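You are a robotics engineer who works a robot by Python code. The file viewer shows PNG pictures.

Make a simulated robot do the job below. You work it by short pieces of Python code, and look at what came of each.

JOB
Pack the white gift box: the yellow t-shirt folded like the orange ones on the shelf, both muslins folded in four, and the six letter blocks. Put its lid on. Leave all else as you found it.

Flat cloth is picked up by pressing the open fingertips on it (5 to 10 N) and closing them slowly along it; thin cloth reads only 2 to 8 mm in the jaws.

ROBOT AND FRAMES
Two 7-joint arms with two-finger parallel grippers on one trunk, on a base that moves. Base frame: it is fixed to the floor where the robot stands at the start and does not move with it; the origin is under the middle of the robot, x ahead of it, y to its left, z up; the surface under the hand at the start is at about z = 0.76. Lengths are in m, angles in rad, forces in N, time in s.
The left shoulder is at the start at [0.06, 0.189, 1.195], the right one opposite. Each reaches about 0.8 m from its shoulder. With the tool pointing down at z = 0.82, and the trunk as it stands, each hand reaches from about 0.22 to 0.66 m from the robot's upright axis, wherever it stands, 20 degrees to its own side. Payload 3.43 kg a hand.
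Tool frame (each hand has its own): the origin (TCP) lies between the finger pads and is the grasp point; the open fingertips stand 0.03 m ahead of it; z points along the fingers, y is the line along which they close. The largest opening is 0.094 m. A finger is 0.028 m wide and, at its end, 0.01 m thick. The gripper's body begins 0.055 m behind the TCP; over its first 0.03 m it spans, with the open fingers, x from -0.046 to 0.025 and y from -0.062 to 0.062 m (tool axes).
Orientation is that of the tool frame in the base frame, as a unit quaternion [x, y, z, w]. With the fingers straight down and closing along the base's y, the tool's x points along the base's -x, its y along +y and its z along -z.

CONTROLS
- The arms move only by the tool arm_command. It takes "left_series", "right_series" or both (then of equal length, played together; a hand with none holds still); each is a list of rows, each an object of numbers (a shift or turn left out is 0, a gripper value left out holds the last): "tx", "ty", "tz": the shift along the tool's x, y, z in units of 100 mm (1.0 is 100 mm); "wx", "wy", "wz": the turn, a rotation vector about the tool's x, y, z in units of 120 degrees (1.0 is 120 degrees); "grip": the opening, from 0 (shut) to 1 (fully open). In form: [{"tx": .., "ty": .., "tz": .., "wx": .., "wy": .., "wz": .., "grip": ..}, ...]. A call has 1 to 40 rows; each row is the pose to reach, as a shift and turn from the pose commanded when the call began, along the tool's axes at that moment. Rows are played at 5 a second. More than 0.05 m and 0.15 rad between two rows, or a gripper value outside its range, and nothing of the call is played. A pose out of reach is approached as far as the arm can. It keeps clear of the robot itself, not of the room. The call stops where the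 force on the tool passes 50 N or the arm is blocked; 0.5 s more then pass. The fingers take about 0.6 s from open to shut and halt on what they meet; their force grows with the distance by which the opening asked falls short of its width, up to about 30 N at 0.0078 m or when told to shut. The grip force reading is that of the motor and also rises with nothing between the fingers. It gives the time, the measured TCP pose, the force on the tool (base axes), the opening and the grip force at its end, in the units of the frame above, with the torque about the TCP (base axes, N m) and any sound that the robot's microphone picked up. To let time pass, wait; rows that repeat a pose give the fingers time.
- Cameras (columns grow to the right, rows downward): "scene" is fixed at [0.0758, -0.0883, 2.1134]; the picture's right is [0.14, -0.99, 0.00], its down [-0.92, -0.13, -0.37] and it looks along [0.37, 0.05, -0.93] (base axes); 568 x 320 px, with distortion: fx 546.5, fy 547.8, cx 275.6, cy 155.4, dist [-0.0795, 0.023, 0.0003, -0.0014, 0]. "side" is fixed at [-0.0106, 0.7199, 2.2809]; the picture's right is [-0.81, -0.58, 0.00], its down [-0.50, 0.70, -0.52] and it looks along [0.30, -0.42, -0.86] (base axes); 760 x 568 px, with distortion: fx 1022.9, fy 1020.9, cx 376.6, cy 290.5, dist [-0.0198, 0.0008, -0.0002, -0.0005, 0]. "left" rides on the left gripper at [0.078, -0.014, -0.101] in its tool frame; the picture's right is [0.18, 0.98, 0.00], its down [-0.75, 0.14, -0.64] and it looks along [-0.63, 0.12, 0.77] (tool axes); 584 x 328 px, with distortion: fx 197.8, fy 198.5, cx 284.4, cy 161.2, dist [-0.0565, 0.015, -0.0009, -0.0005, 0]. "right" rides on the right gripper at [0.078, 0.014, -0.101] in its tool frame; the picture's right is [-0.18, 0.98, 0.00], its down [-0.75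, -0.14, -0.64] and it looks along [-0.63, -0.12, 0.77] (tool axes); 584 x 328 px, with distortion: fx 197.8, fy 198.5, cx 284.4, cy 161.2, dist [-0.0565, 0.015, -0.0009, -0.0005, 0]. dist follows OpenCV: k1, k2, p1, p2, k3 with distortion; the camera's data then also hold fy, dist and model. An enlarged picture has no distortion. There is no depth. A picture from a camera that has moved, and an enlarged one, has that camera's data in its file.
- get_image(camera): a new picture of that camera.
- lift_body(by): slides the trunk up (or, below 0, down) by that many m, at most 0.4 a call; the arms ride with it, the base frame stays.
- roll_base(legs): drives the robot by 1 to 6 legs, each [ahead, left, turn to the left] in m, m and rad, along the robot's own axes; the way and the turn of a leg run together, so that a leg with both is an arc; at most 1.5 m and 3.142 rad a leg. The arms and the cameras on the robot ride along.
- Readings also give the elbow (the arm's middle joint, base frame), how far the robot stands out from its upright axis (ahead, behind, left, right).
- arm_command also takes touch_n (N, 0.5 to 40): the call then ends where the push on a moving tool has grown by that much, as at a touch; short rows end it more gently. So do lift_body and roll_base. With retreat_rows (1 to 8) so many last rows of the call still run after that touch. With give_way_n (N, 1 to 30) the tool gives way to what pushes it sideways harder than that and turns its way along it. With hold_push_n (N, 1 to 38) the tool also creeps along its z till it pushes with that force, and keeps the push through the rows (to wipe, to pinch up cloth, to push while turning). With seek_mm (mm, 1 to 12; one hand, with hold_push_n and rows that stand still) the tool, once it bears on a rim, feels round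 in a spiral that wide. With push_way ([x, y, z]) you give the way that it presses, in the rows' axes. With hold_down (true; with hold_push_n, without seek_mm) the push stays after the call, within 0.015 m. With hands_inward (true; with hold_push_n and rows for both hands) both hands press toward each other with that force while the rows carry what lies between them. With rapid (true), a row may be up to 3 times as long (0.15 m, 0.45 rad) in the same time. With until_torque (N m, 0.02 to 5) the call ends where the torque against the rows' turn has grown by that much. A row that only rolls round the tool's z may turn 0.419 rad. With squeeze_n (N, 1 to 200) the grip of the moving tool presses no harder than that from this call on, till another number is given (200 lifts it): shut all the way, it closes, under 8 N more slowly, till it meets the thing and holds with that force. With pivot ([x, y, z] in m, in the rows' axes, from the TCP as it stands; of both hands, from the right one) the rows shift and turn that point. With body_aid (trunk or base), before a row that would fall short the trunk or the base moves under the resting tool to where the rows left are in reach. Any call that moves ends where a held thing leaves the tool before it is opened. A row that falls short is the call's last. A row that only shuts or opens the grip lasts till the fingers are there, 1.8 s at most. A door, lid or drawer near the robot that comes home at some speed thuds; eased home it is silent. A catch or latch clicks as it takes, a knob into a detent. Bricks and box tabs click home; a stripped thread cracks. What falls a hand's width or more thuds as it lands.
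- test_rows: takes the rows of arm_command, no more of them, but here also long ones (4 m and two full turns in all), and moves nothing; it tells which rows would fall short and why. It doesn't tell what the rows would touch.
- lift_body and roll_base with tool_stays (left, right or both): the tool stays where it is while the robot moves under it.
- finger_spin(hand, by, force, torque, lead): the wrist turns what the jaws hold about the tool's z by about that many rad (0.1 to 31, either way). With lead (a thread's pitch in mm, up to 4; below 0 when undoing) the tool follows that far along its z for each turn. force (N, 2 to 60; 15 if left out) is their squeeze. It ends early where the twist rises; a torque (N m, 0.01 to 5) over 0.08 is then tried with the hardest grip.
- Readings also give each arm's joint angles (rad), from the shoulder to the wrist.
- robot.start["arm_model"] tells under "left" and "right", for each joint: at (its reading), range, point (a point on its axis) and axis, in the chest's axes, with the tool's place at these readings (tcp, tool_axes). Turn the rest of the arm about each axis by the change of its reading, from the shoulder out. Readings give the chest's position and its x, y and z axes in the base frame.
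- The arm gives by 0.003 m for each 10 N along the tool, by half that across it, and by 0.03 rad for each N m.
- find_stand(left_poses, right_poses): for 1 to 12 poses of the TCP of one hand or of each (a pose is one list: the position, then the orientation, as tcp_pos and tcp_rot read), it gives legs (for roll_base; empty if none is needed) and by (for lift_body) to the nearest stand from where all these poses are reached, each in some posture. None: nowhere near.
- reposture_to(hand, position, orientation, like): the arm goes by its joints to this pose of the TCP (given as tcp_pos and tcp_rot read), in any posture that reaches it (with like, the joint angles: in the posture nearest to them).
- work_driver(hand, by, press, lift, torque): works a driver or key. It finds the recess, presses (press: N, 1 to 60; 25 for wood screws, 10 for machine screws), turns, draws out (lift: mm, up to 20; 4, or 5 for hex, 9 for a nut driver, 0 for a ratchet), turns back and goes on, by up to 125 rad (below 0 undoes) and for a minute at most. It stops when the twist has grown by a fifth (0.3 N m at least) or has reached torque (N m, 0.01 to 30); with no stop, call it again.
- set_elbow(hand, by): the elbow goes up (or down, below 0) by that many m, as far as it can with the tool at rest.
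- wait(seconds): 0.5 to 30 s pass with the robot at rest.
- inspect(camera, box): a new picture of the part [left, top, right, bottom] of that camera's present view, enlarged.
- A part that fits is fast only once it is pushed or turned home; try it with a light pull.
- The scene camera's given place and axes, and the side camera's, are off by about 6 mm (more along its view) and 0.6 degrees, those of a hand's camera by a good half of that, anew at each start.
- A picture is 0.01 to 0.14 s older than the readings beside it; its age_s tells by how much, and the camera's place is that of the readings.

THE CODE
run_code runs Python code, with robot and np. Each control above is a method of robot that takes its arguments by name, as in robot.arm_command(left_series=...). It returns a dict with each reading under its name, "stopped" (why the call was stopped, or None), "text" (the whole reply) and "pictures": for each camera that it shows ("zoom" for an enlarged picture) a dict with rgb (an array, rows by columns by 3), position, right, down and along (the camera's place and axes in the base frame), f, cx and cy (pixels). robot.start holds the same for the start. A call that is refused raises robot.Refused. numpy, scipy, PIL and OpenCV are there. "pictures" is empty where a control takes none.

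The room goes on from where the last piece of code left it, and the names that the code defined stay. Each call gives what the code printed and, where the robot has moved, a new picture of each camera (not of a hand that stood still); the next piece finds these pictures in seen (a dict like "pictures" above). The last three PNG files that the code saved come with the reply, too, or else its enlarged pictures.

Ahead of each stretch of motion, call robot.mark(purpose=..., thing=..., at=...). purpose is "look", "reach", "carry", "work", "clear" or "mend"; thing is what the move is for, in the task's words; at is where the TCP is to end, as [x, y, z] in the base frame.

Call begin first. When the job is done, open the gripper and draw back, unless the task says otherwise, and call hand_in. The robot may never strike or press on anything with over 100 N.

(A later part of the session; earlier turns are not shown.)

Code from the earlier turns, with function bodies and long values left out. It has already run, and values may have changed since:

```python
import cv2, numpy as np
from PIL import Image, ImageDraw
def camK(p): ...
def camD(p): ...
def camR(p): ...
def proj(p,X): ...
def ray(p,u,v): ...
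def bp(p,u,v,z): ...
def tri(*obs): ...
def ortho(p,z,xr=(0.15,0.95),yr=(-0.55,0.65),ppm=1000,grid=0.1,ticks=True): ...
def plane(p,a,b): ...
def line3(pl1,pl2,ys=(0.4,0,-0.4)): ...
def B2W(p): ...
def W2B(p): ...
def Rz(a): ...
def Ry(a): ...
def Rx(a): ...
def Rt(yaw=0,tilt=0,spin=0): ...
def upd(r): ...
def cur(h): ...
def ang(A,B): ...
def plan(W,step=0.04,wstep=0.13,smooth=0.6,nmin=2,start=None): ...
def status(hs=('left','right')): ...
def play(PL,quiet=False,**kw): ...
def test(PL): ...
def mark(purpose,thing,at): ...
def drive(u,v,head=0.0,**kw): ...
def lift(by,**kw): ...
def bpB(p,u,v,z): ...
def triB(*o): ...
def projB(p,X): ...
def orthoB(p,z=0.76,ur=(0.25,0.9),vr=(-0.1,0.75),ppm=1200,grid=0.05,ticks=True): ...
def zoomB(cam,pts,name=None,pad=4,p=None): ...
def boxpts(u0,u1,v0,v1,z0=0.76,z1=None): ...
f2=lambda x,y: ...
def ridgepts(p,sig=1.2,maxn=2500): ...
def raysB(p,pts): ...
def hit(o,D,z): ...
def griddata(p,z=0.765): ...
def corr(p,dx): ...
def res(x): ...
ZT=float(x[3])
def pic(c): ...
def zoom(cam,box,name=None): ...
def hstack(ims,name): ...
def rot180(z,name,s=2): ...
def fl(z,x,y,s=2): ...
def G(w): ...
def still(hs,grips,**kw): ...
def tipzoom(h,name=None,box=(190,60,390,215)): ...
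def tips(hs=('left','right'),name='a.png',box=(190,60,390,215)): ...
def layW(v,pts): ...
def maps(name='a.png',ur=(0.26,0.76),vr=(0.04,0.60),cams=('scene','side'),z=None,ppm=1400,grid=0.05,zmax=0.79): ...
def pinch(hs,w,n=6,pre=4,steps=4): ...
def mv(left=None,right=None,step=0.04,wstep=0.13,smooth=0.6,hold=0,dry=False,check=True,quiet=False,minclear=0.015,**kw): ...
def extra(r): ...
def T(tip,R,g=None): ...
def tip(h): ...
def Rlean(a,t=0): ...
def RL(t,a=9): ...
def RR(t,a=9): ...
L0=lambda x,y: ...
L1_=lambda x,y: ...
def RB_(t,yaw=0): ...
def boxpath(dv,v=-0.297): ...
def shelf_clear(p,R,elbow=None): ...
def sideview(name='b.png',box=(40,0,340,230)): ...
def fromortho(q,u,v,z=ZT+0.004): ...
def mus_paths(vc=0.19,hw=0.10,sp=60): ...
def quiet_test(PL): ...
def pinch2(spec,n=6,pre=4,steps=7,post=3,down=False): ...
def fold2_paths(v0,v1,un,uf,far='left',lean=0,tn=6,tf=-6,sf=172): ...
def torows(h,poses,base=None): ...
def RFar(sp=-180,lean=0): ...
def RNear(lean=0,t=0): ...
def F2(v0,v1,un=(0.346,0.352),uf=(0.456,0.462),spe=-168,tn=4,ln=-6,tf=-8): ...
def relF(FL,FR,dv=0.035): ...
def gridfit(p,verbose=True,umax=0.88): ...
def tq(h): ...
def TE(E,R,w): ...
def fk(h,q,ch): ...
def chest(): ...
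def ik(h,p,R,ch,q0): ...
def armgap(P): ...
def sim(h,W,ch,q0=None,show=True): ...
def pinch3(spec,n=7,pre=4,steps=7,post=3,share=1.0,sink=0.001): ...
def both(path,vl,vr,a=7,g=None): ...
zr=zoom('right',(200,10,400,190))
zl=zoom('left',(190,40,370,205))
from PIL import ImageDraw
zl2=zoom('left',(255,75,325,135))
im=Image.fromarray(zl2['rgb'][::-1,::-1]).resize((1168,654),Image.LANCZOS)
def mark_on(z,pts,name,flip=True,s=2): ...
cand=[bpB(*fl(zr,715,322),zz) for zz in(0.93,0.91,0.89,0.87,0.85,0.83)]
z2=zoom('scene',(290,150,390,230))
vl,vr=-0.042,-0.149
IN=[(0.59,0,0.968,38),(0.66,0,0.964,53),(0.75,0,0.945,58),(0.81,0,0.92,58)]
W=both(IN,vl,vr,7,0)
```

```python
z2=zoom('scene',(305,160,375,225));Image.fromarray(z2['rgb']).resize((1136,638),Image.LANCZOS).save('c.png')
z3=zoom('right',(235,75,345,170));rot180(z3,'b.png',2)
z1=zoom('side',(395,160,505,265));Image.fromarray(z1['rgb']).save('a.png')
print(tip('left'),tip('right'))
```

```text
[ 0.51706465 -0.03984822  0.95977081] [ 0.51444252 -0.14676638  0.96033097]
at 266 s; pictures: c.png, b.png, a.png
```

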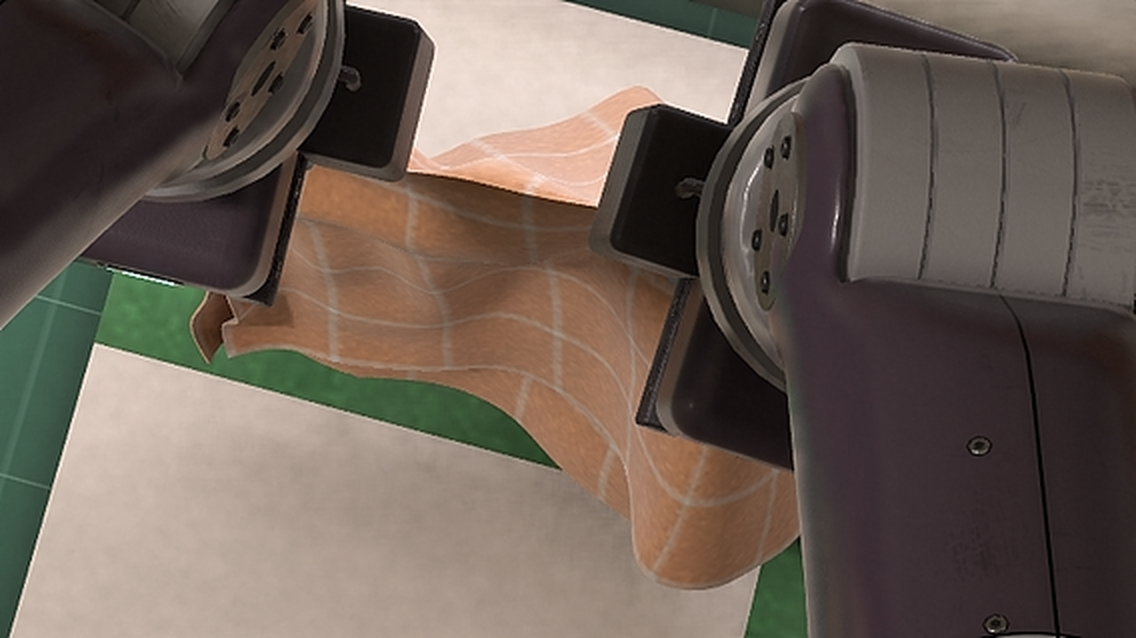

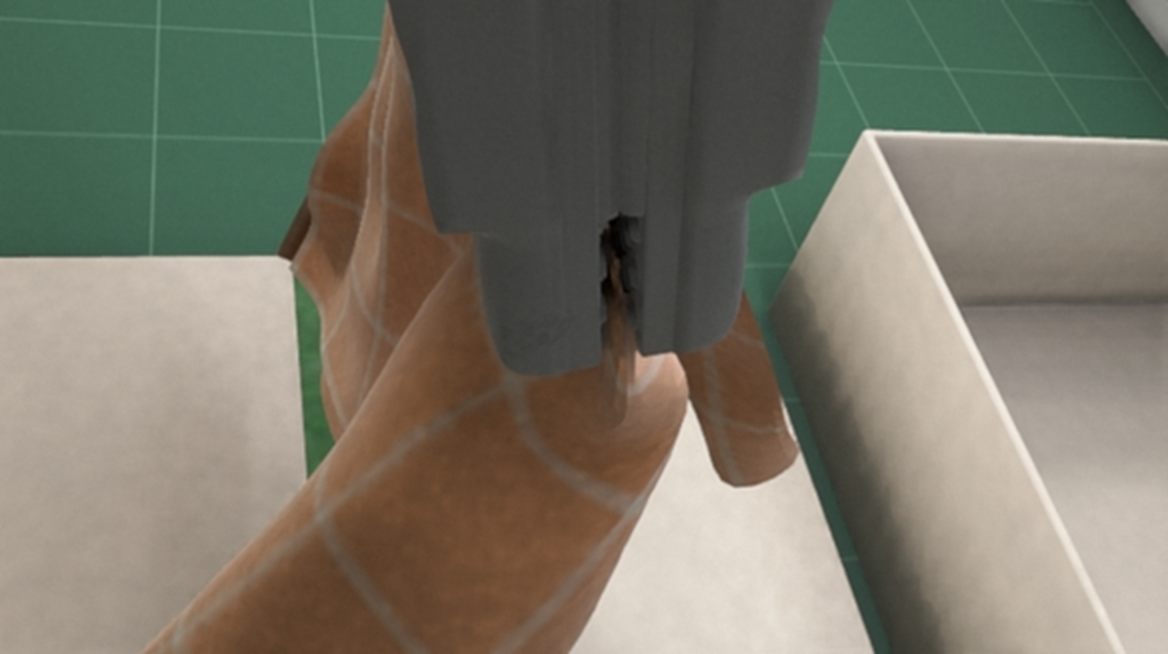

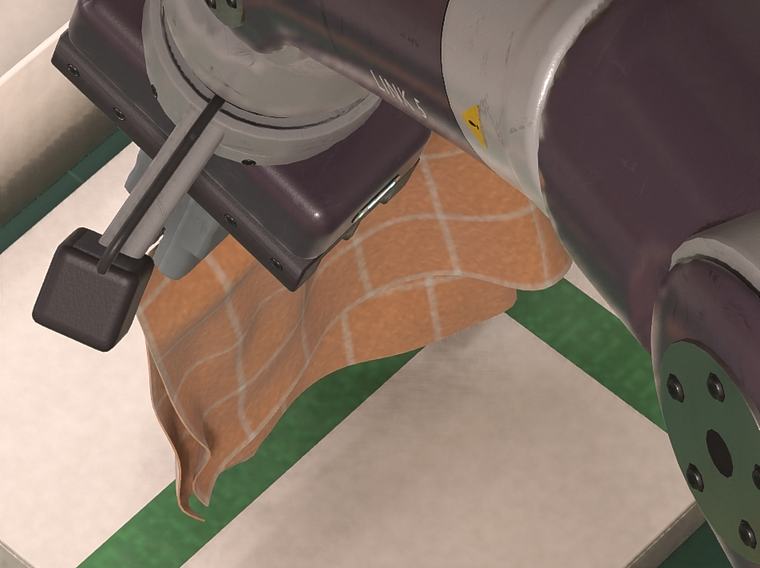

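```python
print('pleat',triB((z2,640/2,88/2),fl(z3,795,455)),'belly',triB((z2,690/2,588/2),(z1,570,268)))
IN=[(0.585,0,0.958,34),(0.655,0,0.945,47),(0.735,0,0.925,55),(0.80,0,0.908,58),(0.835,0,0.897,58)]
W=both(IN,vl,vr,7,0)
PL=plan(W,0.03,0.13,0.5)
for h in PL: sim(h,PL[h],chest())
```

```text
pleat (array([ 0.58  , -0.1216,  0.8776]), [0.0013, 0.0013]) belly (array([ 0.4632, -0.1637,  0.867 ]), [0.0002, 0.0002])
   left [ 0.531 -0.04   0.959] q [-0.35  0.47 -0.14  1.81 -0.02  0.64 -1.19] err 0.000 0.0 arm 0.132 hand 0.066 wrist [ 0.45  -0.013  1.178]
   left [ 0.56  -0.041  0.958] q [-0.36  0.49 -0.13  1.81 -0.12  0.49 -1.09] err 0.000 0.0 arm 0.131 hand 0.052 wrist [ 0.451 -0.016  1.165]
   left [ 0.589 -0.042  0.957] q [-0.36  0.51 -0.1   1.8  -0.32  0.34 -0.91] err 0.000 0.0 arm 0.127 hand 0.040 wrist [ 0.455 -0.018  1.149]
   left [ 0.619 -0.042  0.952] q [-0.36  0.54 -0.05  1.75 -0.6   0.24 -0.63] err 0.000 0.0 arm 0.115 hand 0.029 wrist [ 0.467 -0.02   1.13 ]
   left [ 0.649 -0.042  0.946] q [-0.35  0.46  0.27  1.52 -1.02  0.19 -0.23] err 0.000 0.0 arm 0.102 hand 0.023 wrist [ 0.48  -0.022  1.108]
   left [ 0.678 -0.042  0.939] q [-0.34  0.46  0.43  1.32 -1.18  0.19 -0.08] err 0.000 0.0 arm 0.082 hand 0.015 wrist [ 0.5   -0.023  1.091]
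   left [ 0.707 -0.042  0.932] q [-0.32  0.52  0.51  1.15 -1.27  0.19 -0.01] err 0.000 0.0 arm 0.063 hand 0.013 wrist [ 0.521 -0.024  1.075]
   left [ 0.736 -0.042  0.925] q [-0.31  0.6   0.55  0.99 -1.33  0.19  0.04] err 0.000 0.0 arm 0.048 hand 0.024 wrist [ 0.543 -0.026  1.058]
   left [ 0.765 -0.042  0.917] q [-0.3   0.77  0.41  0.93 -1.28  0.19 -0.03] err 0.000 0.0 arm 0.035 hand 0.030 wrist [ 0.569 -0.026  1.046]
   left [ 0.793 -0.042  0.91 ] q [-0.29  0.96  0.22  0.88 -1.16  0.19 -0.16] err 0.000 0.0 arm 0.027 hand 0.026 wrist [ 0.594 -0.027  1.034]
   left [ 0.821 -0.042  0.901] q [-0.27  1.2  -0.01  0.78 -0.79  0.23 -0.55] err 0.000 0.0 arm 0.023 hand 0.025 wrist [ 0.622 -0.027  1.025]
   left [ 0.835 -0.042  0.897] q [-0.27  1.34 -0.11  0.65 -0.56  0.3  -0.79] err 0.000 0.0 arm 0.024 hand 0.028 wrist [ 0.636 -0.027  1.021]
   right [ 0.529 -0.147  0.96 ] q [-0.21 -0.08  0.85  1.23  0.05  0.76 -1.37] err 0.000 0.0 arm 0.100 hand 0.068 wrist [ 0.446 -0.173  1.178]
   right [ 0.559 -0.148  0.959] q [-0.2  -0.07  0.89  1.21  0.02  0.62 -1.34] err 0.000 0.0 arm 0.100 hand 0.053 wrist [ 0.45  -0.173  1.165]
   right [ 0.588 -0.149  0.957] q [-0.2  -0.05  0.93  1.19 -0.04  0.47 -1.3 ] err 0.000 0.0 arm 0.101 hand 0.040 wrist [ 0.455 -0.172  1.149]
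   right [ 0.619 -0.149  0.952] q [-0.2   0.01  0.96  1.13 -0.12  0.35 -1.23] err 0.000 0.0 arm 0.103 hand 0.029 wrist [ 0.467 -0.171  1.13 ]
   right [ 0.649 -0.149  0.946] q [-0.2   0.06  1.02  1.03 -0.26  0.24 -1.09] err 0.000 0.0 arm 0.102 hand 0.023 wrist [ 0.48  -0.169  1.108]
   right [ 0.678 -0.149  0.939] q [-0.19  0.15  1.05  0.89 -0.35  0.2  -1.  ] err 0.000 0.0 arm 0.082 hand 0.015 wrist [ 0.5   -0.168  1.091]
   right [ 0.707 -0.149  0.932] q [-0.19  0.26  1.06  0.75 -0.43  0.18 -0.93] err 0.000 0.0 arm 0.063 hand 0.013 wrist [ 0.521 -0.166  1.075]
   right [ 0.736 -0.149  0.925] q [-0.18  0.38  1.05  0.6  -0.49  0.17 -0.88] err 0.000 0.0 arm 0.048 hand 0.024 wrist [ 0.543 -0.165  1.058]
   right [ 0.765 -0.149  0.917] q [-0.17  0.55  0.93  0.53 -0.47  0.17 -0.91] err 0.000 0.0 arm 0.034 hand 0.030 wrist [ 0.569 -0.165  1.046]
   right [ 0.793 -0.149  0.91 ] q [-0.16  0.73  0.77  0.47 -0.44  0.18 -0.95] err 0.000 0.0 arm 0.027 hand 0.026 wrist [ 0.594 -0.164  1.034]
   right [ 0.821 -0.149  0.901] q [-0.16  0.95  0.55  0.42 -0.32  0.23 -1.07] err 0.000 0.0 arm 0.024 hand 0.025 wrist [ 0.622 -0.164  1.025]
   right [ 0.835 -0.149  0.897] q [-0.15  1.08  0.4   0.38 -0.26  0.27 -1.14] err 0.000 0.0 arm 0.025 hand 0.028 wrist [ 0.636 -0.164  1.021]
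at 266 s; pictures: none, as the robot has not moved
```

```python
IN=[(0.585,0,0.958,34),(0.655,0,0.943,48),(0.70,0,0.93,53),(0.745,0,0.921,56),(0.80,0,0.909,58),(0.835,0,0.902,59)]
W=both(IN,vl,vr,7,0)
mv(**W,step=0.025,smooth=0.5,minclear=0.014)
tips(name='a.png',box=(120,0,460,205))
```

```text
shelf gap {'left': 0.018, 'right': 0.018}
 test(14 rows): every row is in reach
 extra: {'stops so far': 1}
 left: p [ 0.8089 -0.0394  0.9169] z [ 0.86 -0.06 -0.51] y [0.52 0.1  0.85] w 0.0019 gf 28.5 F [-0.1 -0.1  0.5] elb [0.374 0.044 1.085] q [-0.269, 1.347, -0.234, 0.808, -0.726, 0.255, -0.62]
 right: p [ 0.8089 -0.1511  0.9175] z [ 0.86  0.06 -0.51] y [-0.51  0.11 -0.85] w 0.0024 gf 26.4 F [-0.9 -0.1 -0.1] elb [ 0.367 -0.206  1.085] q [-0.154, 1.025, 0.382, 0.515, -0.36, 0.197, -1.03]
 t 269.9 chest [ 0.016 -0.063  1.01 ] stopped None
at 270 s; pictures: scene, right, left, side, a.png
```

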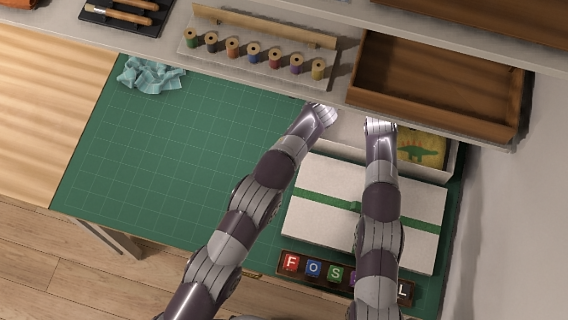

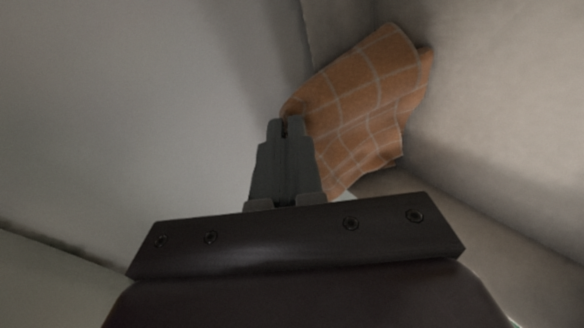

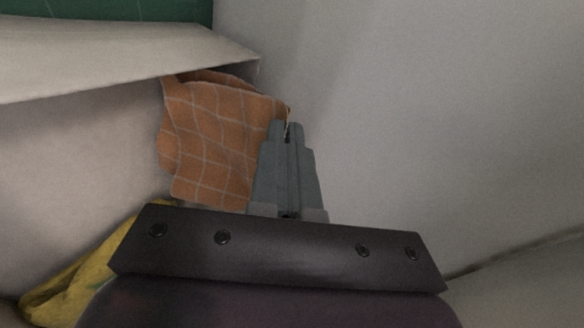

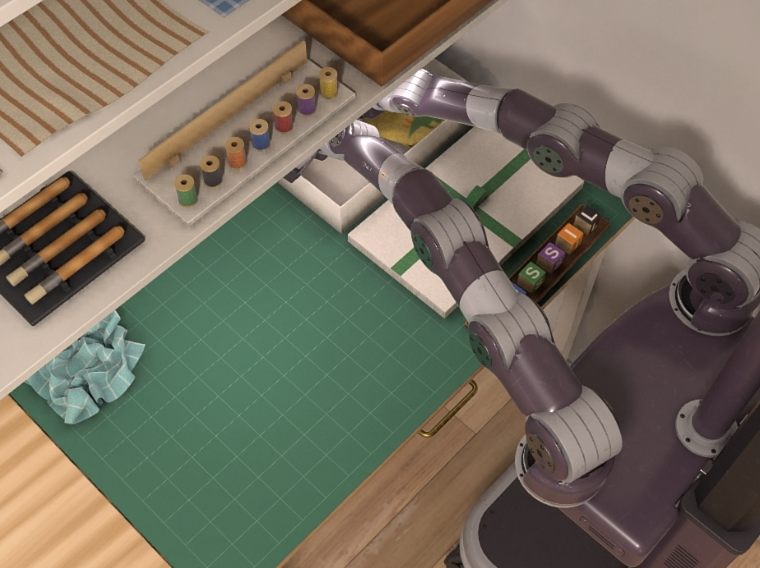

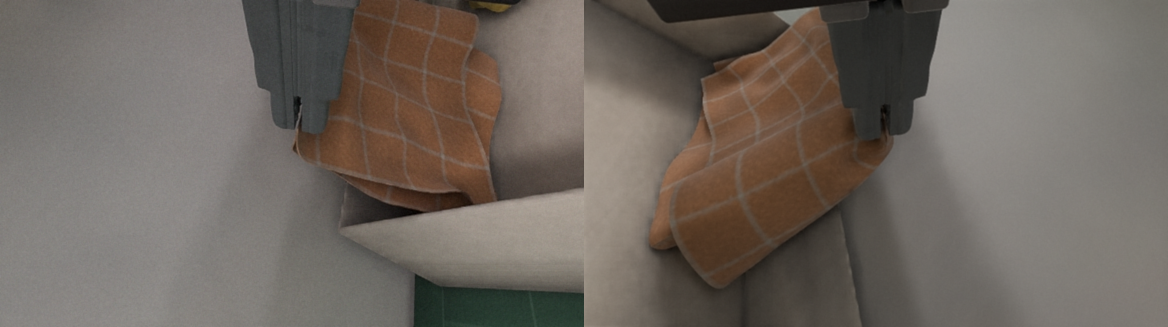

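```python
def br(z,name,gain=1.6,s=2):
    im=Image.fromarray(np.clip(z['rgb'][::-1,::-1].astype(float)*gain,0,255).astype(np.uint8));im.resize((im.width*s,im.height*s),Image.LANCZOS).save(name)
zl=zoom('left',(110,40,330,210));br(zl,'a.png')
zr=zoom('right',(250,10,470,205));br(zr,'b.png')
```

```text
at 270 s; pictures: a.png, b.png
```

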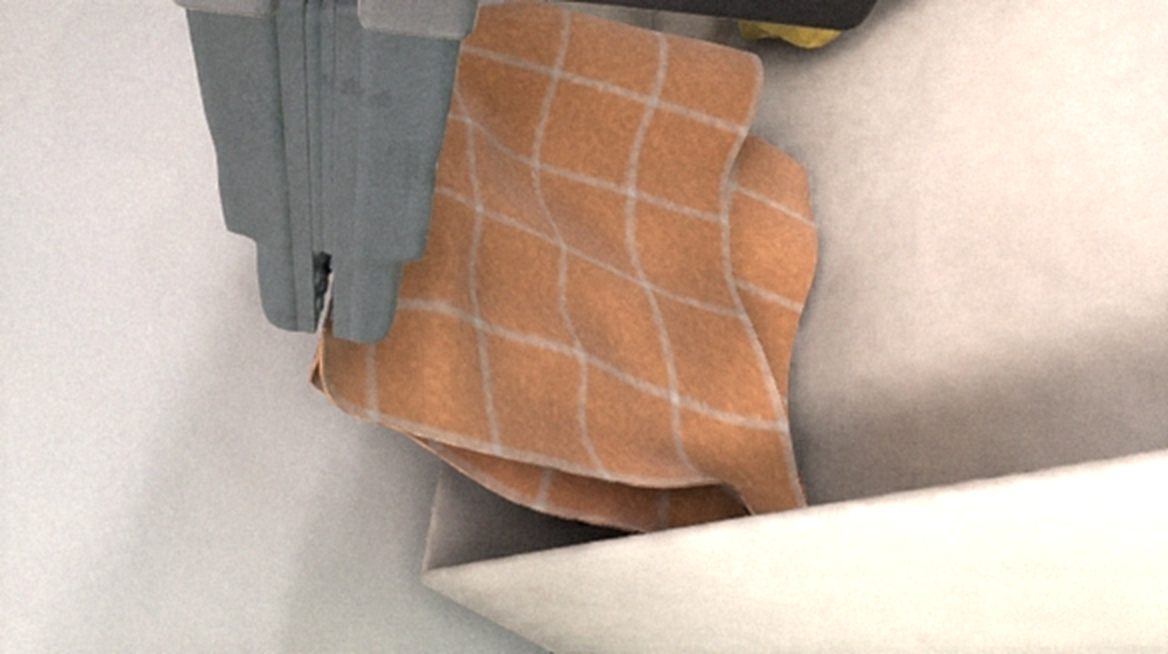

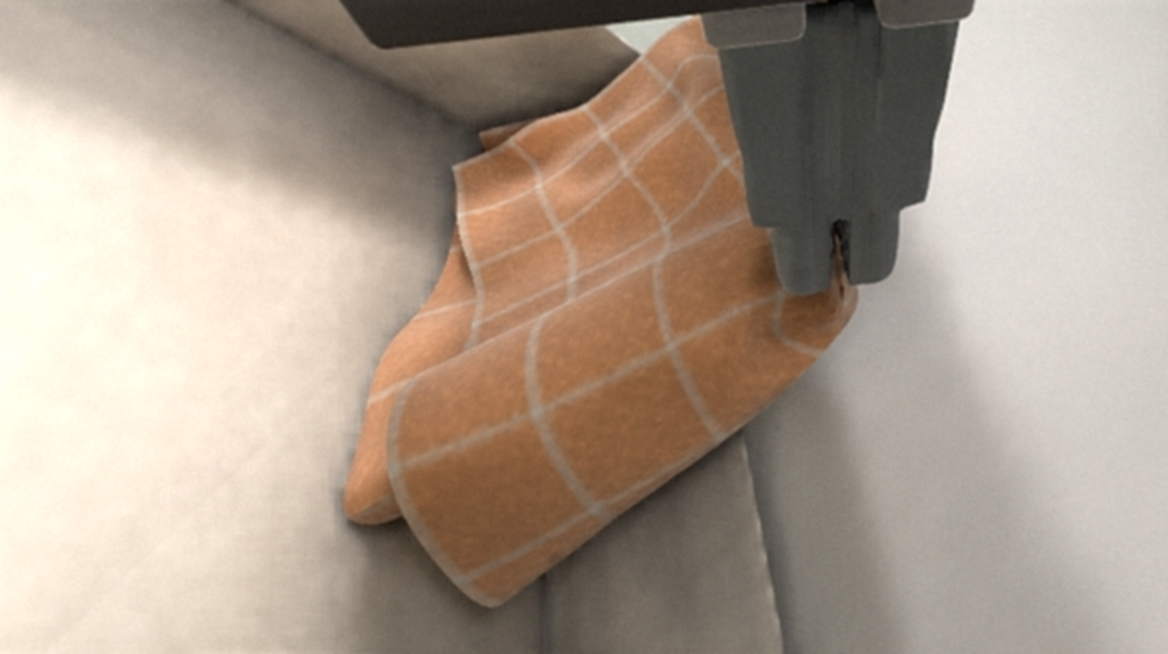

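```python
for a,b in(((783,427),(462,215)),((742,317),(476,265)),((800,310),(420,315)),((812,222),(368,403)),((742,132),(413,380))):
    print(triB(fl(zl,*a),fl(zr,*b)))
print('box far-left rim corner',bpB(*fl(zl,424,578),0.845).round(3),'far rim',bpB(*fl(zr,760,540),0.845).round(3),'far floor',bpB(*fl(zr,543,620),0.767).round(3))
```

```text
(array([ 0.8204, -0.0659,  0.7826]), [0.0013, 0.0013])
(array([ 0.8207, -0.0933,  0.793 ]), [0.0015, 0.0015])
(array([ 0.8153, -0.1037,  0.7761]), [0.0011, 0.0011])
(array([ 0.8068, -0.133 ,  0.7757]), [0.0018, 0.0018])
(array([ 0.8013, -0.1432,  0.8078]), [0.004, 0.004])
box far-left rim corner [ 0.871 -0.01   0.845] far rim [ 0.866 -0.19   0.845] far floor [ 0.868 -0.182  0.767]
at 270 s; pictures: none, as the robot has not moved
```

```python
FW=[(0.852,0,0.903,62),(0.868,0,0.903,65)]
LY=[(0.85,0,0.888,61),(0.82,0,0.868,54),(0.785,0,0.838,44),(0.755,0,0.812,33),(0.732,0,0.792,22)]
W=both(FW+LY,vl-0.002,vr-0.002,7,0)
PL=plan(W,0.02,0.1,0.3)
for h in PL: sim(h,PL[h],chest())
test(PL)
def rim_gap(p,R,w=0.0):
    "least distance of gripper body/fingers to the box walls"
    pts=[p+R@np.array([x,y,z]) for x in(-0.046,-0.01,0.025) for y in np.linspace(-0.062,0.062,25) for z in(-0.055,-0.07,-0.085)]
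    pts+=[p+R@np.array([x,s*(w/2+(0.01 if z>0.016 else 0.013+0.008*(0.016-z)/0.07)),z]) for x in(-0.014,0.014) for s in(-1,1) for z in np.linspace(-0.055,0.03,30)]
    pts+=[p+R@np.array([0.078+x,y,-0.101+z]) for x in(-0.022,0.022) for y in(-0.036,0,0.036) for z in(-0.022,0.022)]
    P=np.array(pts);best=9
    for u0,u1,v0,v1 in((0.657,0.661,-0.382,-0.008),(0.872,0.879,-0.382,-0.008),(0.657,0.879,-0.012,-0.008),(0.657,0.879,-0.382,-0.378)):
        d=np.stack([np.maximum(np.maximum(u0-P[:,0],P[:,0]-u1),0),np.maximum(np.maximum(v0-P[:,1],P[:,1]-v1),0),np.maximum(P[:,2]-0.845,0)],1)
        best=min(best,np.linalg.norm(d,axis=1).min())
    return round(float(best),4)
for h in PL: print(h,[rim_gap(p,R) for p,R,g in PL[h]])
for u,z,t,w in((0.732,0.785,20,0),(0.72,0.783,17,0.02),(0.71,0.783,15,0.02),(0.70,0.783,12,0.0)):
    p,R,_=T((u,vl-0.002,z),RL(t,7));print(u,z,t,w,rim_gap(p,R,w));sim('left',[(p,R)],chest())
```

```text
left [ 0.844 -0.043  0.902] q [-0.27  1.43 -0.24  0.67 -0.65  0.29 -0.71] err 0.000 0.0 arm 0.027 hand 0.032 wrist [ 0.639 -0.029  1.017]
   left [ 0.862 -0.044  0.903] q [-0.27  1.58 -0.21  0.34 -0.54  0.36 -0.83] err 0.004 0.2 arm 0.043 hand 0.045 wrist [ 0.646 -0.03   1.004]
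   left [ 0.856 -0.044  0.893] q [-0.27  1.59 -0.21  0.34 -0.49  0.38 -0.88] err 0.001 0.1 arm 0.045 hand 0.048 wrist [ 0.646 -0.03   1.001]
   left [ 0.84  -0.044  0.881] q [-0.27  1.37 -0.06  0.55 -0.58  0.3  -0.76] err 0.000 0.0 arm 0.040 hand 0.046 wrist [ 0.639 -0.029  1.003]
   left [ 0.823 -0.044  0.87 ] q [-0.27  1.28 -0.01  0.68 -0.55  0.29 -0.79] err 0.000 0.0 arm 0.038 hand 0.044 wrist [ 0.631 -0.027  1.005]
   left [ 0.807 -0.044  0.857] q [-0.27  1.24 -0.01  0.75 -0.43  0.31 -0.89] err 0.000 0.0 arm 0.038 hand 0.043 wrist [ 0.626 -0.026  1.006]
   left [ 0.791 -0.044  0.843] q [-0.27  1.22 -0.02  0.8  -0.31  0.35 -1.  ] err 0.000 0.0 arm 0.039 hand 0.043 wrist [ 0.623 -0.024  1.006]
   left [ 0.776 -0.044  0.83 ] q [-0.26  1.22 -0.03  0.81 -0.19  0.42 -1.11] err 0.000 0.0 arm 0.038 hand 0.042 wrist [ 0.623 -0.022  1.007]
   left [ 0.761 -0.044  0.817] q [-0.26  1.24 -0.04  0.8  -0.1   0.52 -1.2 ] err 0.000 0.0 arm 0.037 hand 0.041 wrist [ 0.626 -0.021  1.008]
   left [ 0.749 -0.044  0.806] q [-0.26  1.28 -0.07  0.75 -0.04  0.65 -1.26] err 0.000 0.0 arm 0.034 hand 0.041 wrist [ 0.631 -0.019  1.008]
   left [ 0.738 -0.044  0.797] q [-0.25  1.36 -0.11  0.65  0.01  0.8  -1.3 ] err 0.000 0.0 arm 0.033 hand 0.040 wrist [ 0.64  -0.018  1.009]
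   left [ 0.732 -0.044  0.792] q [-0.25  1.42 -0.14  0.58  0.02  0.89 -1.31] err 0.000 0.0 arm 0.034 hand 0.041 wrist [ 0.644 -0.017  1.008]
   right [ 0.844 -0.15   0.903] q [-0.15  1.11  0.33  0.45 -0.37  0.21 -1.02] err 0.000 0.0 arm 0.027 hand 0.032 wrist [ 0.639 -0.164  1.017]
   right [ 0.862 -0.151  0.903] q [-0.15  1.27  0.22  0.34 -0.41  0.21 -0.99] err 0.000 0.0 arm 0.037 hand 0.045 wrist [ 0.65  -0.163  1.004]
   right [ 0.856 -0.151  0.893] q [-0.15  1.23  0.24  0.38 -0.39  0.21 -1.01] err 0.000 0.0 arm 0.039 hand 0.048 wrist [ 0.648 -0.164  1.001]
   right [ 0.84  -0.151  0.881] q [-0.15  1.14  0.3   0.49 -0.34  0.2  -1.05] err 0.000 0.0 arm 0.038 hand 0.046 wrist [ 0.639 -0.166  1.003]
   right [ 0.823 -0.151  0.87 ] q [-0.15  1.07  0.32  0.59 -0.26  0.21 -1.13] err 0.000 0.0 arm 0.037 hand 0.044 wrist [ 0.631 -0.167  1.005]
   right [ 0.807 -0.151  0.857] q [-0.15  1.04  0.32  0.65 -0.15  0.25 -1.23] err 0.000 0.0 arm 0.038 hand 0.043 wrist [ 0.626 -0.169  1.006]
   right [ 0.791 -0.151  0.843] q [-0.14  1.02  0.33  0.69 -0.07  0.3  -1.32] err 0.000 0.0 arm 0.038 hand 0.043 wrist [ 0.623 -0.171  1.006]
   right [ 0.776 -0.151  0.83 ] q [-0.14  1.02  0.32  0.7  -0.    0.39 -1.38] err 0.000 0.0 arm 0.038 hand 0.042 wrist [ 0.623 -0.173  1.007]
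   right [ 0.761 -0.151  0.817] q [-0.14  1.04  0.3   0.7   0.04  0.49 -1.42] err 0.000 0.0 arm 0.036 hand 0.041 wrist [ 0.626 -0.174  1.008]
   right [ 0.749 -0.151  0.806] q [-0.13  1.08  0.25  0.67  0.06  0.6  -1.44] err 0.000 0.0 arm 0.033 hand 0.041 wrist [ 0.631 -0.176  1.008]
   right [ 0.738 -0.151  0.797] q [-0.13  1.15  0.19  0.62  0.08  0.74 -1.46] err 0.000 0.0 arm 0.031 hand 0.040 wrist [ 0.64  -0.177  1.009]
   right [ 0.732 -0.151  0.792] q [-0.13  1.19  0.16  0.59  0.09  0.81 -1.46] err 0.000 0.0 arm 0.031 hand 0.041 wrist [ 0.644 -0.177  1.008]
 test(12 rows): left hand would fall short: row 2 (row 2: the arm is stretched; short by 0.004 m and 0.017 rad; another posture of the arm reaches the last pose; with body_aid the robot looks for a place from which the rows are in reach)
left [0.0427, 0.0372, 0.0311, 0.0259, 0.0216, 0.0165, 0.0112, 0.0072, 0.0027, 0.0033, 0.0044, 0.0049]
right [0.0575, 0.0491, 0.0429, 0.0456, 0.0494, 0.0383, 0.0252, 0.0138, 0.0027, 0.0033, 0.0044, 0.0049]
0.732 0.785 20 0 0.0004
   left [ 0.732 -0.044  0.785] q [-0.24  1.49 -0.21  0.55  0.04  0.94 -1.32] err 0.003 0.5 arm 0.039 hand 0.045 wrist [ 0.647 -0.016  1.003]
0.72 0.783 17 0.02 0.0039
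   left [ 0.72  -0.044  0.783] q [-0.24  1.45 -0.21  0.64  0.05  0.94 -1.34] err 0.005 0.9 arm 0.037 hand 0.043 wrist [ 0.644 -0.015  1.004]
0.71 0.783 15 0.02 0.0013
   left [ 0.71  -0.044  0.783] q [-0.24  1.41 -0.21  0.7   0.07  0.94 -1.34] err 0.005 1.0 arm 0.035 hand 0.041 wrist [ 0.641 -0.014  1.006]
0.7 0.783 12 0.0 0.0054
   left [ 0.7   -0.044  0.783] q [-0.24  1.38 -0.21  0.78  0.08  0.94 -1.36] err 0.009 1.8 arm 0.033 hand 0.038 wrist [ 0.637 -0.013  1.008]
at 270 s; pictures: scene, side
```

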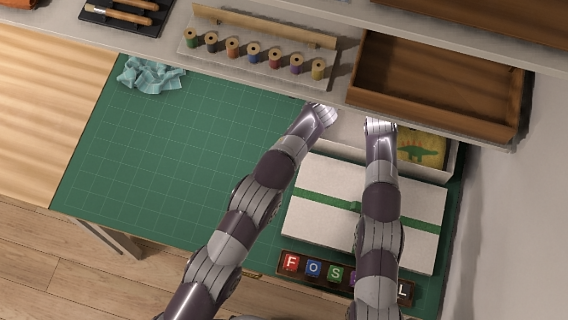

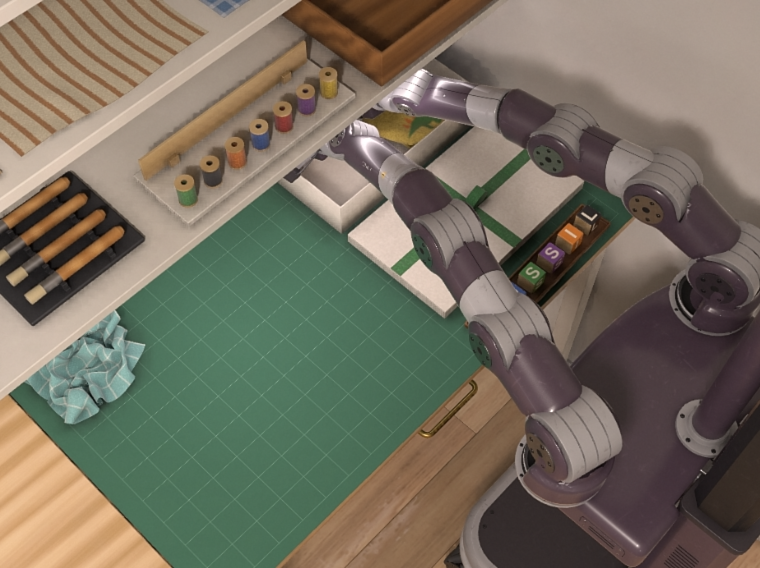

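```python
FW=[(0.85,0,0.903,62),(0.864,0,0.903,65)]
LY=[(0.848,0,0.89,61),(0.818,0,0.87,53),(0.785,0,0.843,42),(0.755,0,0.819,31),(0.73,0,0.801,22)]
W=both(FW+LY,vl-0.003,vr-0.003,7,0)
PL=plan(W,0.014,0.1,0.3)
for h in PL: print(h,[rim_gap(p,R) for p,R,g in PL[h]])
mv(**W,step=0.014,wstep=0.1,smooth=0.3)
zl=zoom('left',(150,20,420,205));br(zl,'a.png',1.4)
zr=zoom('right',(150,10,420,205));br(zr,'b.png',1.4)
```

```text
left [0.0432, 0.0395, 0.0347, 0.0308, 0.0282, 0.0258, 0.0222, 0.0199, 0.0177, 0.0155, 0.0129, 0.0113, 0.0134, 0.0134]
right [0.059, 0.0519, 0.0469, 0.0452, 0.0495, 0.0529, 0.0457, 0.0372, 0.0281, 0.0191, 0.0129, 0.0113, 0.0134, 0.0137]
 shelf gap {'left': 0.03, 'right': 0.03}
 test(14 rows): every row is in reach
 extra: {'stops so far': 1}
 left: p [ 0.7185 -0.0419  0.8287] z [ 0.38 -0.11 -0.92] y [0.92 0.05 0.38] w 0.0019 gf 28.9 F [0.2 0.2 0.6] elb [0.378 0.048 1.07 ] q [-0.251, 1.382, -0.218, 0.723, 0.023, 0.843, -1.307]
 right: p [ 0.7187 -0.1555  0.8281] z [ 0.38  0.11 -0.92] y [-0.93  0.05 -0.38] w 0.0024 gf 26.3 F [-0.5 -0.2  0. ] elb [ 0.376 -0.212  1.088] q [-0.127, 1.127, 0.169, 0.656, 0.086, 0.785, -1.464]
 t 273.6 chest [ 0.016 -0.063  1.009] stopped None
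at 274 s; pictures: scene, right, left, side, a.png, b.png
```

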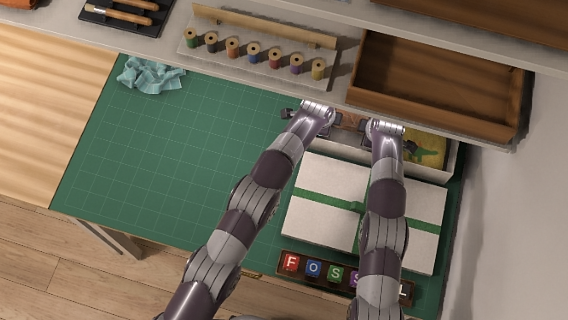

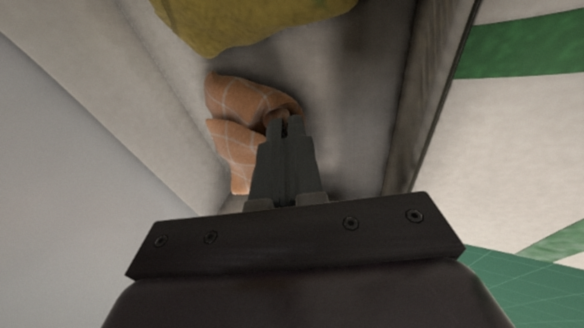

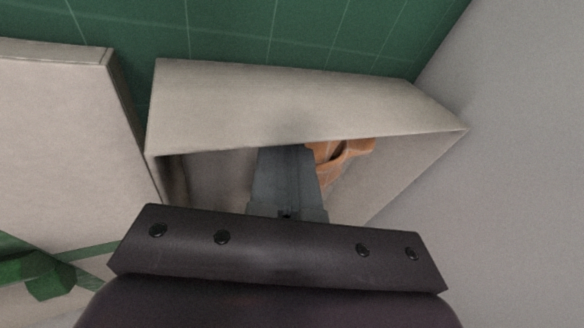

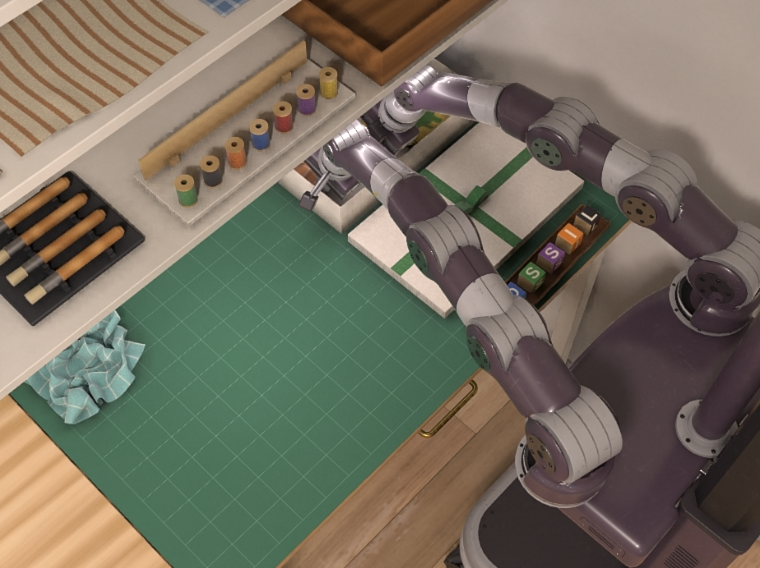

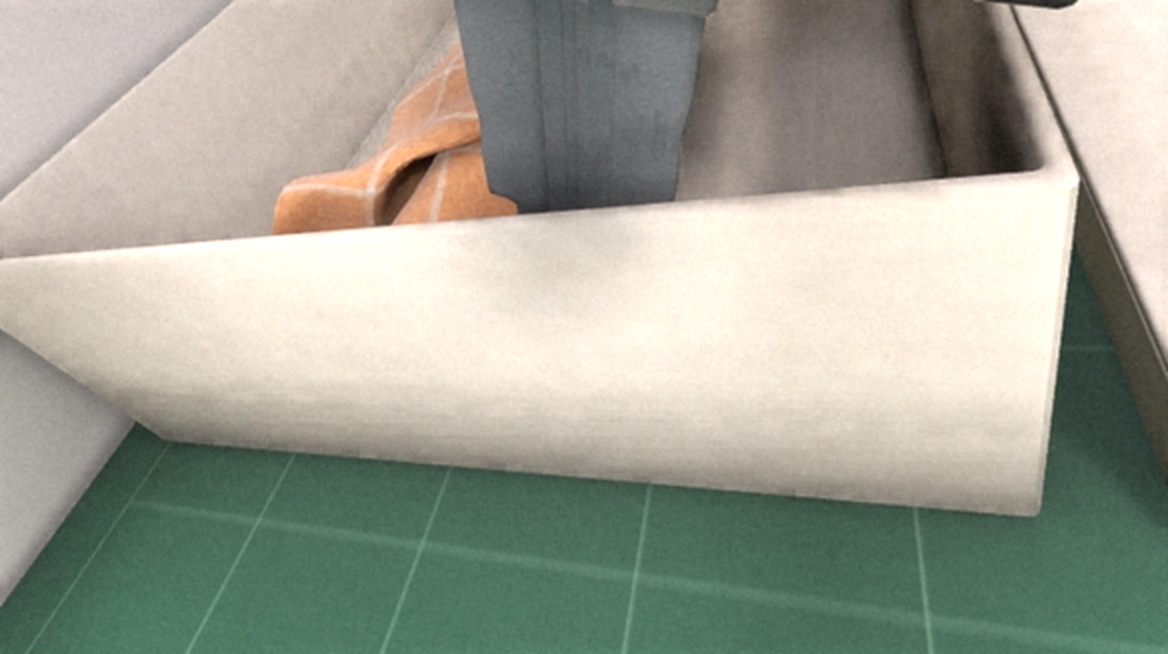

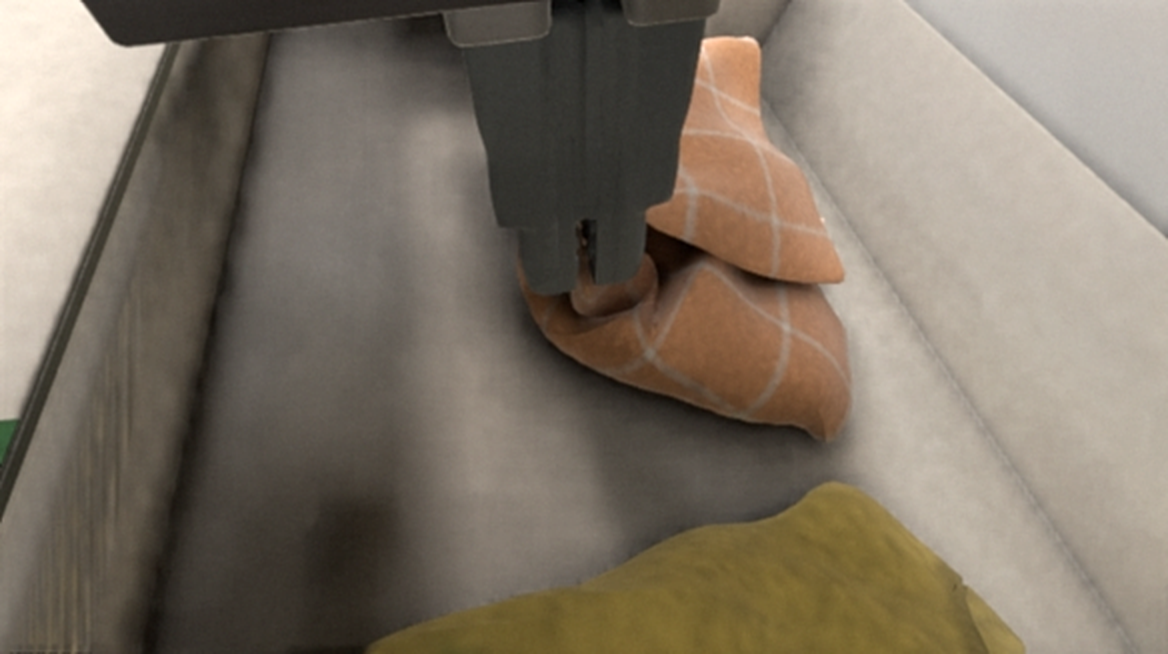

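```python
z2=zoom('scene',(315,98,385,150));Image.fromarray(np.clip(z2['rgb']*1.4,0,255).astype(np.uint8)).resize((1136,638),Image.LANCZOS).save('a.png')
zr2=zoom('right',(185,60,325,205));br(zr2,'b.png',1.6)
Image.fromarray(np.clip(np.array(orthoB(zr,0.775,(0.66,0.90),(-0.24,0.0),3000,0.02)).astype(float)*1.5,0,255).astype(np.uint8)).save('c.png')
```

```text
at 274 s; pictures: a.png, b.png, c.png
```

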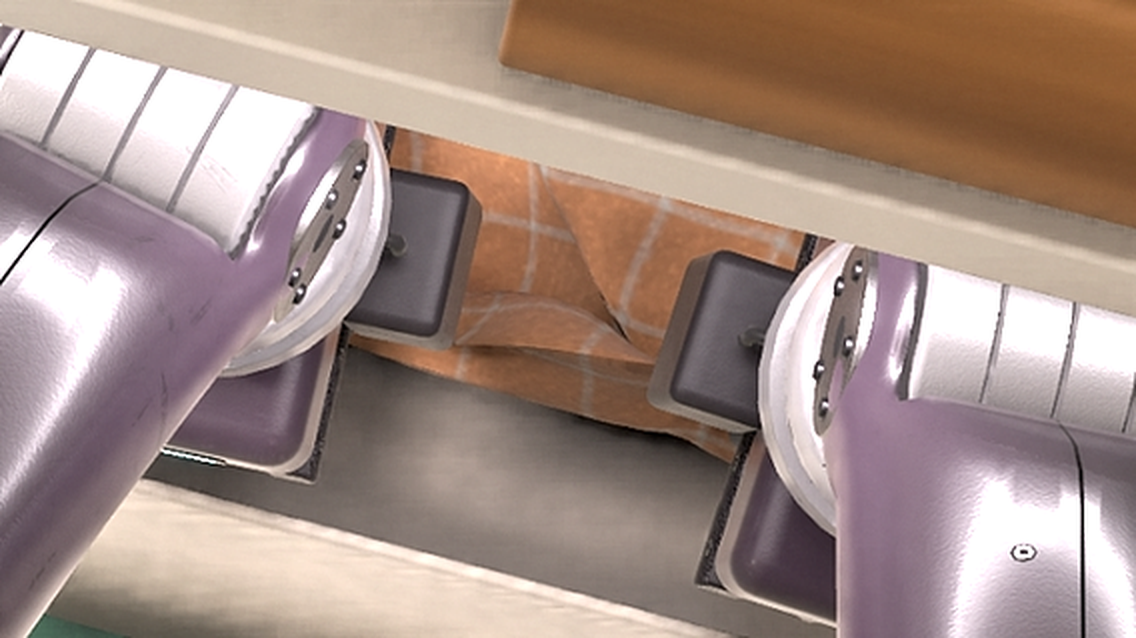

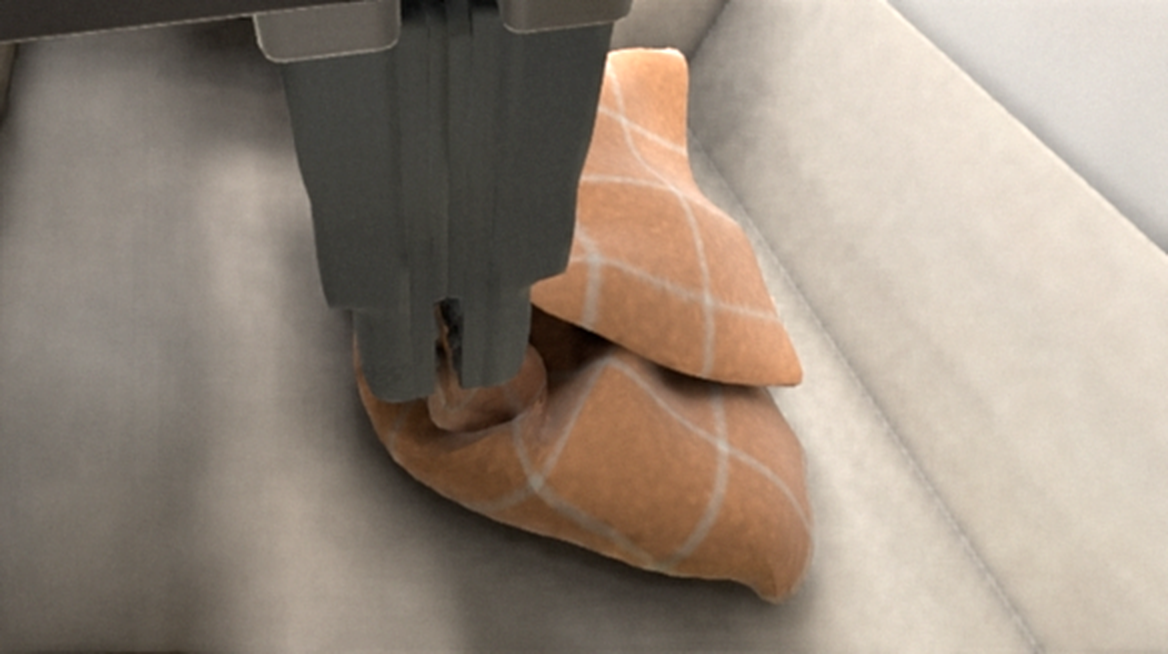

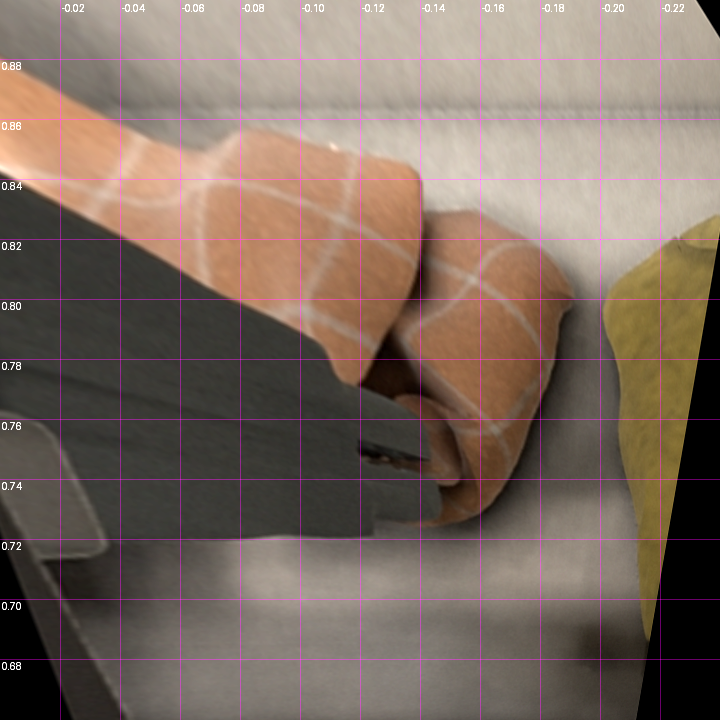

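```python
print(triB(fl(zl,283,190),fl(zr2,686,52)),triB(fl(zl,283,190),fl(zr2,612,52)))
print('near rim inner corner',bpB(*fl(zl,1040,172),0.845).round(4),'outer',bpB(*fl(zl,1076,185),0.845).round(4),'bottom',bpB(*fl(zl,1038,514),ZT).round(4),'far bottom',bpB(*fl(zl,165,440),ZT).round(4))
print('near rim by right cam',[bpB(*fl(zr,*q),0.845).round(4) for q in((178,45),(5,505))],'floor edge',[bpB(*fl(zr,*q),0.767).round(4) for q in((268,40),(160,640))])
for u,z,t,w in((0.715,0.797,19,0),(0.708,0.795,18,0),(0.704,0.794,17,0),(0.712,0.795,19,0.016),(0.708,0.795,18,0.016),(0.71,0.81,24,0.016),(0.705,0.83,30,0.016),(0.70,0.86,38,0.02),(0.68,0.88,42,0.02)):
    p,R,_=T((u,-0.045,z),RL(t,7));print(u,z,t,w,rim_gap(p,R,w),end='');sim('left',[(p,R)],chest())
```

```text
(array([ 0.8225, -0.0586,  0.8164]), [0.0003, 0.0003]) (array([ 0.8086, -0.0524,  0.8153]), [0.0082, 0.0082])
near rim inner corner [ 0.6555 -0.0112  0.845 ] outer [ 0.653 -0.009  0.845] bottom [ 0.6532 -0.0101  0.7645] far bottom [ 0.8792 -0.0101  0.7645]
near rim by right cam [array([ 0.6508, -0.1563,  0.845 ]), array([ 0.651 , -0.2162,  0.845 ])] floor edge [array([ 0.6539, -0.04  ,  0.767 ]), array([ 0.6563, -0.208 ,  0.767 ])]
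0.715 0.797 19 0 0.0129   left [ 0.715 -0.045  0.797] q [-0.25  1.39 -0.22  0.72  0.04  0.9  -1.32] err 0.000 0.0 arm 0.026 hand 0.031 wrist [ 0.639 -0.018  1.018]
0.708 0.795 18 0 0.0098   left [ 0.708 -0.045  0.795] q [-0.25  1.36 -0.21  0.77  0.05  0.89 -1.33] err 0.000 0.0 arm 0.027 hand 0.032 wrist [ 0.635 -0.018  1.017]
0.704 0.794 17 0 0.0069   left [ 0.704 -0.045  0.794] q [-0.25  1.36 -0.21  0.77  0.05  0.9  -1.33] err 0.000 0.0 arm 0.027 hand 0.032 wrist [ 0.635 -0.018  1.017]
0.712 0.795 19 0.016 0.0044   left [ 0.712 -0.045  0.795] q [-0.25  1.36 -0.21  0.77  0.04  0.87 -1.32] err 0.000 0.0 arm 0.028 hand 0.033 wrist [ 0.636 -0.018  1.016]
0.708 0.795 18 0.016 0.0019   left [ 0.708 -0.045  0.795] q [-0.25  1.36 -0.21  0.77  0.05  0.89 -1.33] err 0.000 0.0 arm 0.027 hand 0.032 wrist [ 0.635 -0.018  1.017]
0.71 0.81 24 0.016 0.0044   left [ 0.71  -0.045  0.81 ] q [-0.26  1.21 -0.15  0.99  0.01  0.66 -1.29] err 0.000 0.0 arm 0.027 hand 0.028 wrist [ 0.614 -0.019  1.023]
0.705 0.83 30 0.016 0.0061   left [ 0.705 -0.045  0.83 ] q [-0.28  1.06 -0.1   1.18 -0.08  0.46 -1.2 ] err 0.000 0.0 arm 0.033 hand 0.032 wrist [ 0.588 -0.02   1.032]
0.7 0.86 38 0.02 0.0159   left [ 0.7   -0.045  0.86 ] q [-0.3   0.88  0.03  1.32 -0.35  0.26 -0.93] err 0.000 0.0 arm 0.046 hand 0.045 wrist [ 0.555 -0.022  1.044]
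0.68 0.88 42 0.02 0.0204   left [ 0.68  -0.045  0.88 ] q [-0.32  0.52  0.59  1.11 -0.57  0.23 -0.69] err 0.000 0.0 arm 0.069 hand 0.054 wrist [ 0.523 -0.024  1.053]
at 274 s; pictures: none, as the robot has not moved
```

```python
vl2,vr2=-0.045,-0.152
W=both([(0.718,0,0.798,20),(0.708,0,0.7955,18)],vl2,vr2,7,0)
mv(**W,step=0.012,smooth=0,quiet=True)
WL=[T((0.709,vl2,0.799),RL(19,7),G(0.012)),T((0.704,vl2,0.818),RL(25,7),G(0.012)),T((0.70,vl2,0.84),RL(32,7),G(0.016)),T((0.73,vl2,0.862),RL(42,7),G(0.035))]
PL=plan({'left':WL},0.015,0.1,0.3);print([rim_gap(p,R,g*0.094) for p,R,g in PL['left']])
mark('mend','peach muslin (slipped corner)',T((0.81,-0.06,0.815),RL(50,7))[0])
mv(left=WL,step=0.015,wstep=0.1,smooth=0.3)
zl=zoom('left',(150,40,420,205));br(zl,'a.png',1.4)
zr=zoom('right',(165,50,365,205));br(zr,'b.png',1.4)
z2=zoom('scene',(305,92,385,150));Image.fromarray(np.clip(z2['rgb']*1.4,0,255).astype(np.uint8)).resize((1136,638),Image.LANCZOS).save('c.png')
```

```text
shelf gap {'left': 0.032, 'right': 0.032}
 test(3 rows): every row is in reach
 extra: {'stops so far': 1}
[0.005, 0.0042, 0.0047, 0.0078, 0.0156, 0.0203, 0.0208]
 shelf gap {'left': 0.025}
 test(7 rows): every row is in reach
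 extra: {'stops so far': 1}
 left: p [ 0.7093 -0.0425  0.884 ] z [ 0.67 -0.09 -0.74] y [0.75 0.08 0.66] w 0.0348 gf 0.0 F [-0.1  0.1  0.5] elb [0.339 0.046 1.167] q [-0.295, 0.976, -0.051, 1.265, -0.473, 0.243, -0.813]
 t 276.5 chest [ 0.015 -0.063  1.009] stopped None
at 276 s; pictures: scene, right, left, side, a.png, b.png, c.png
```

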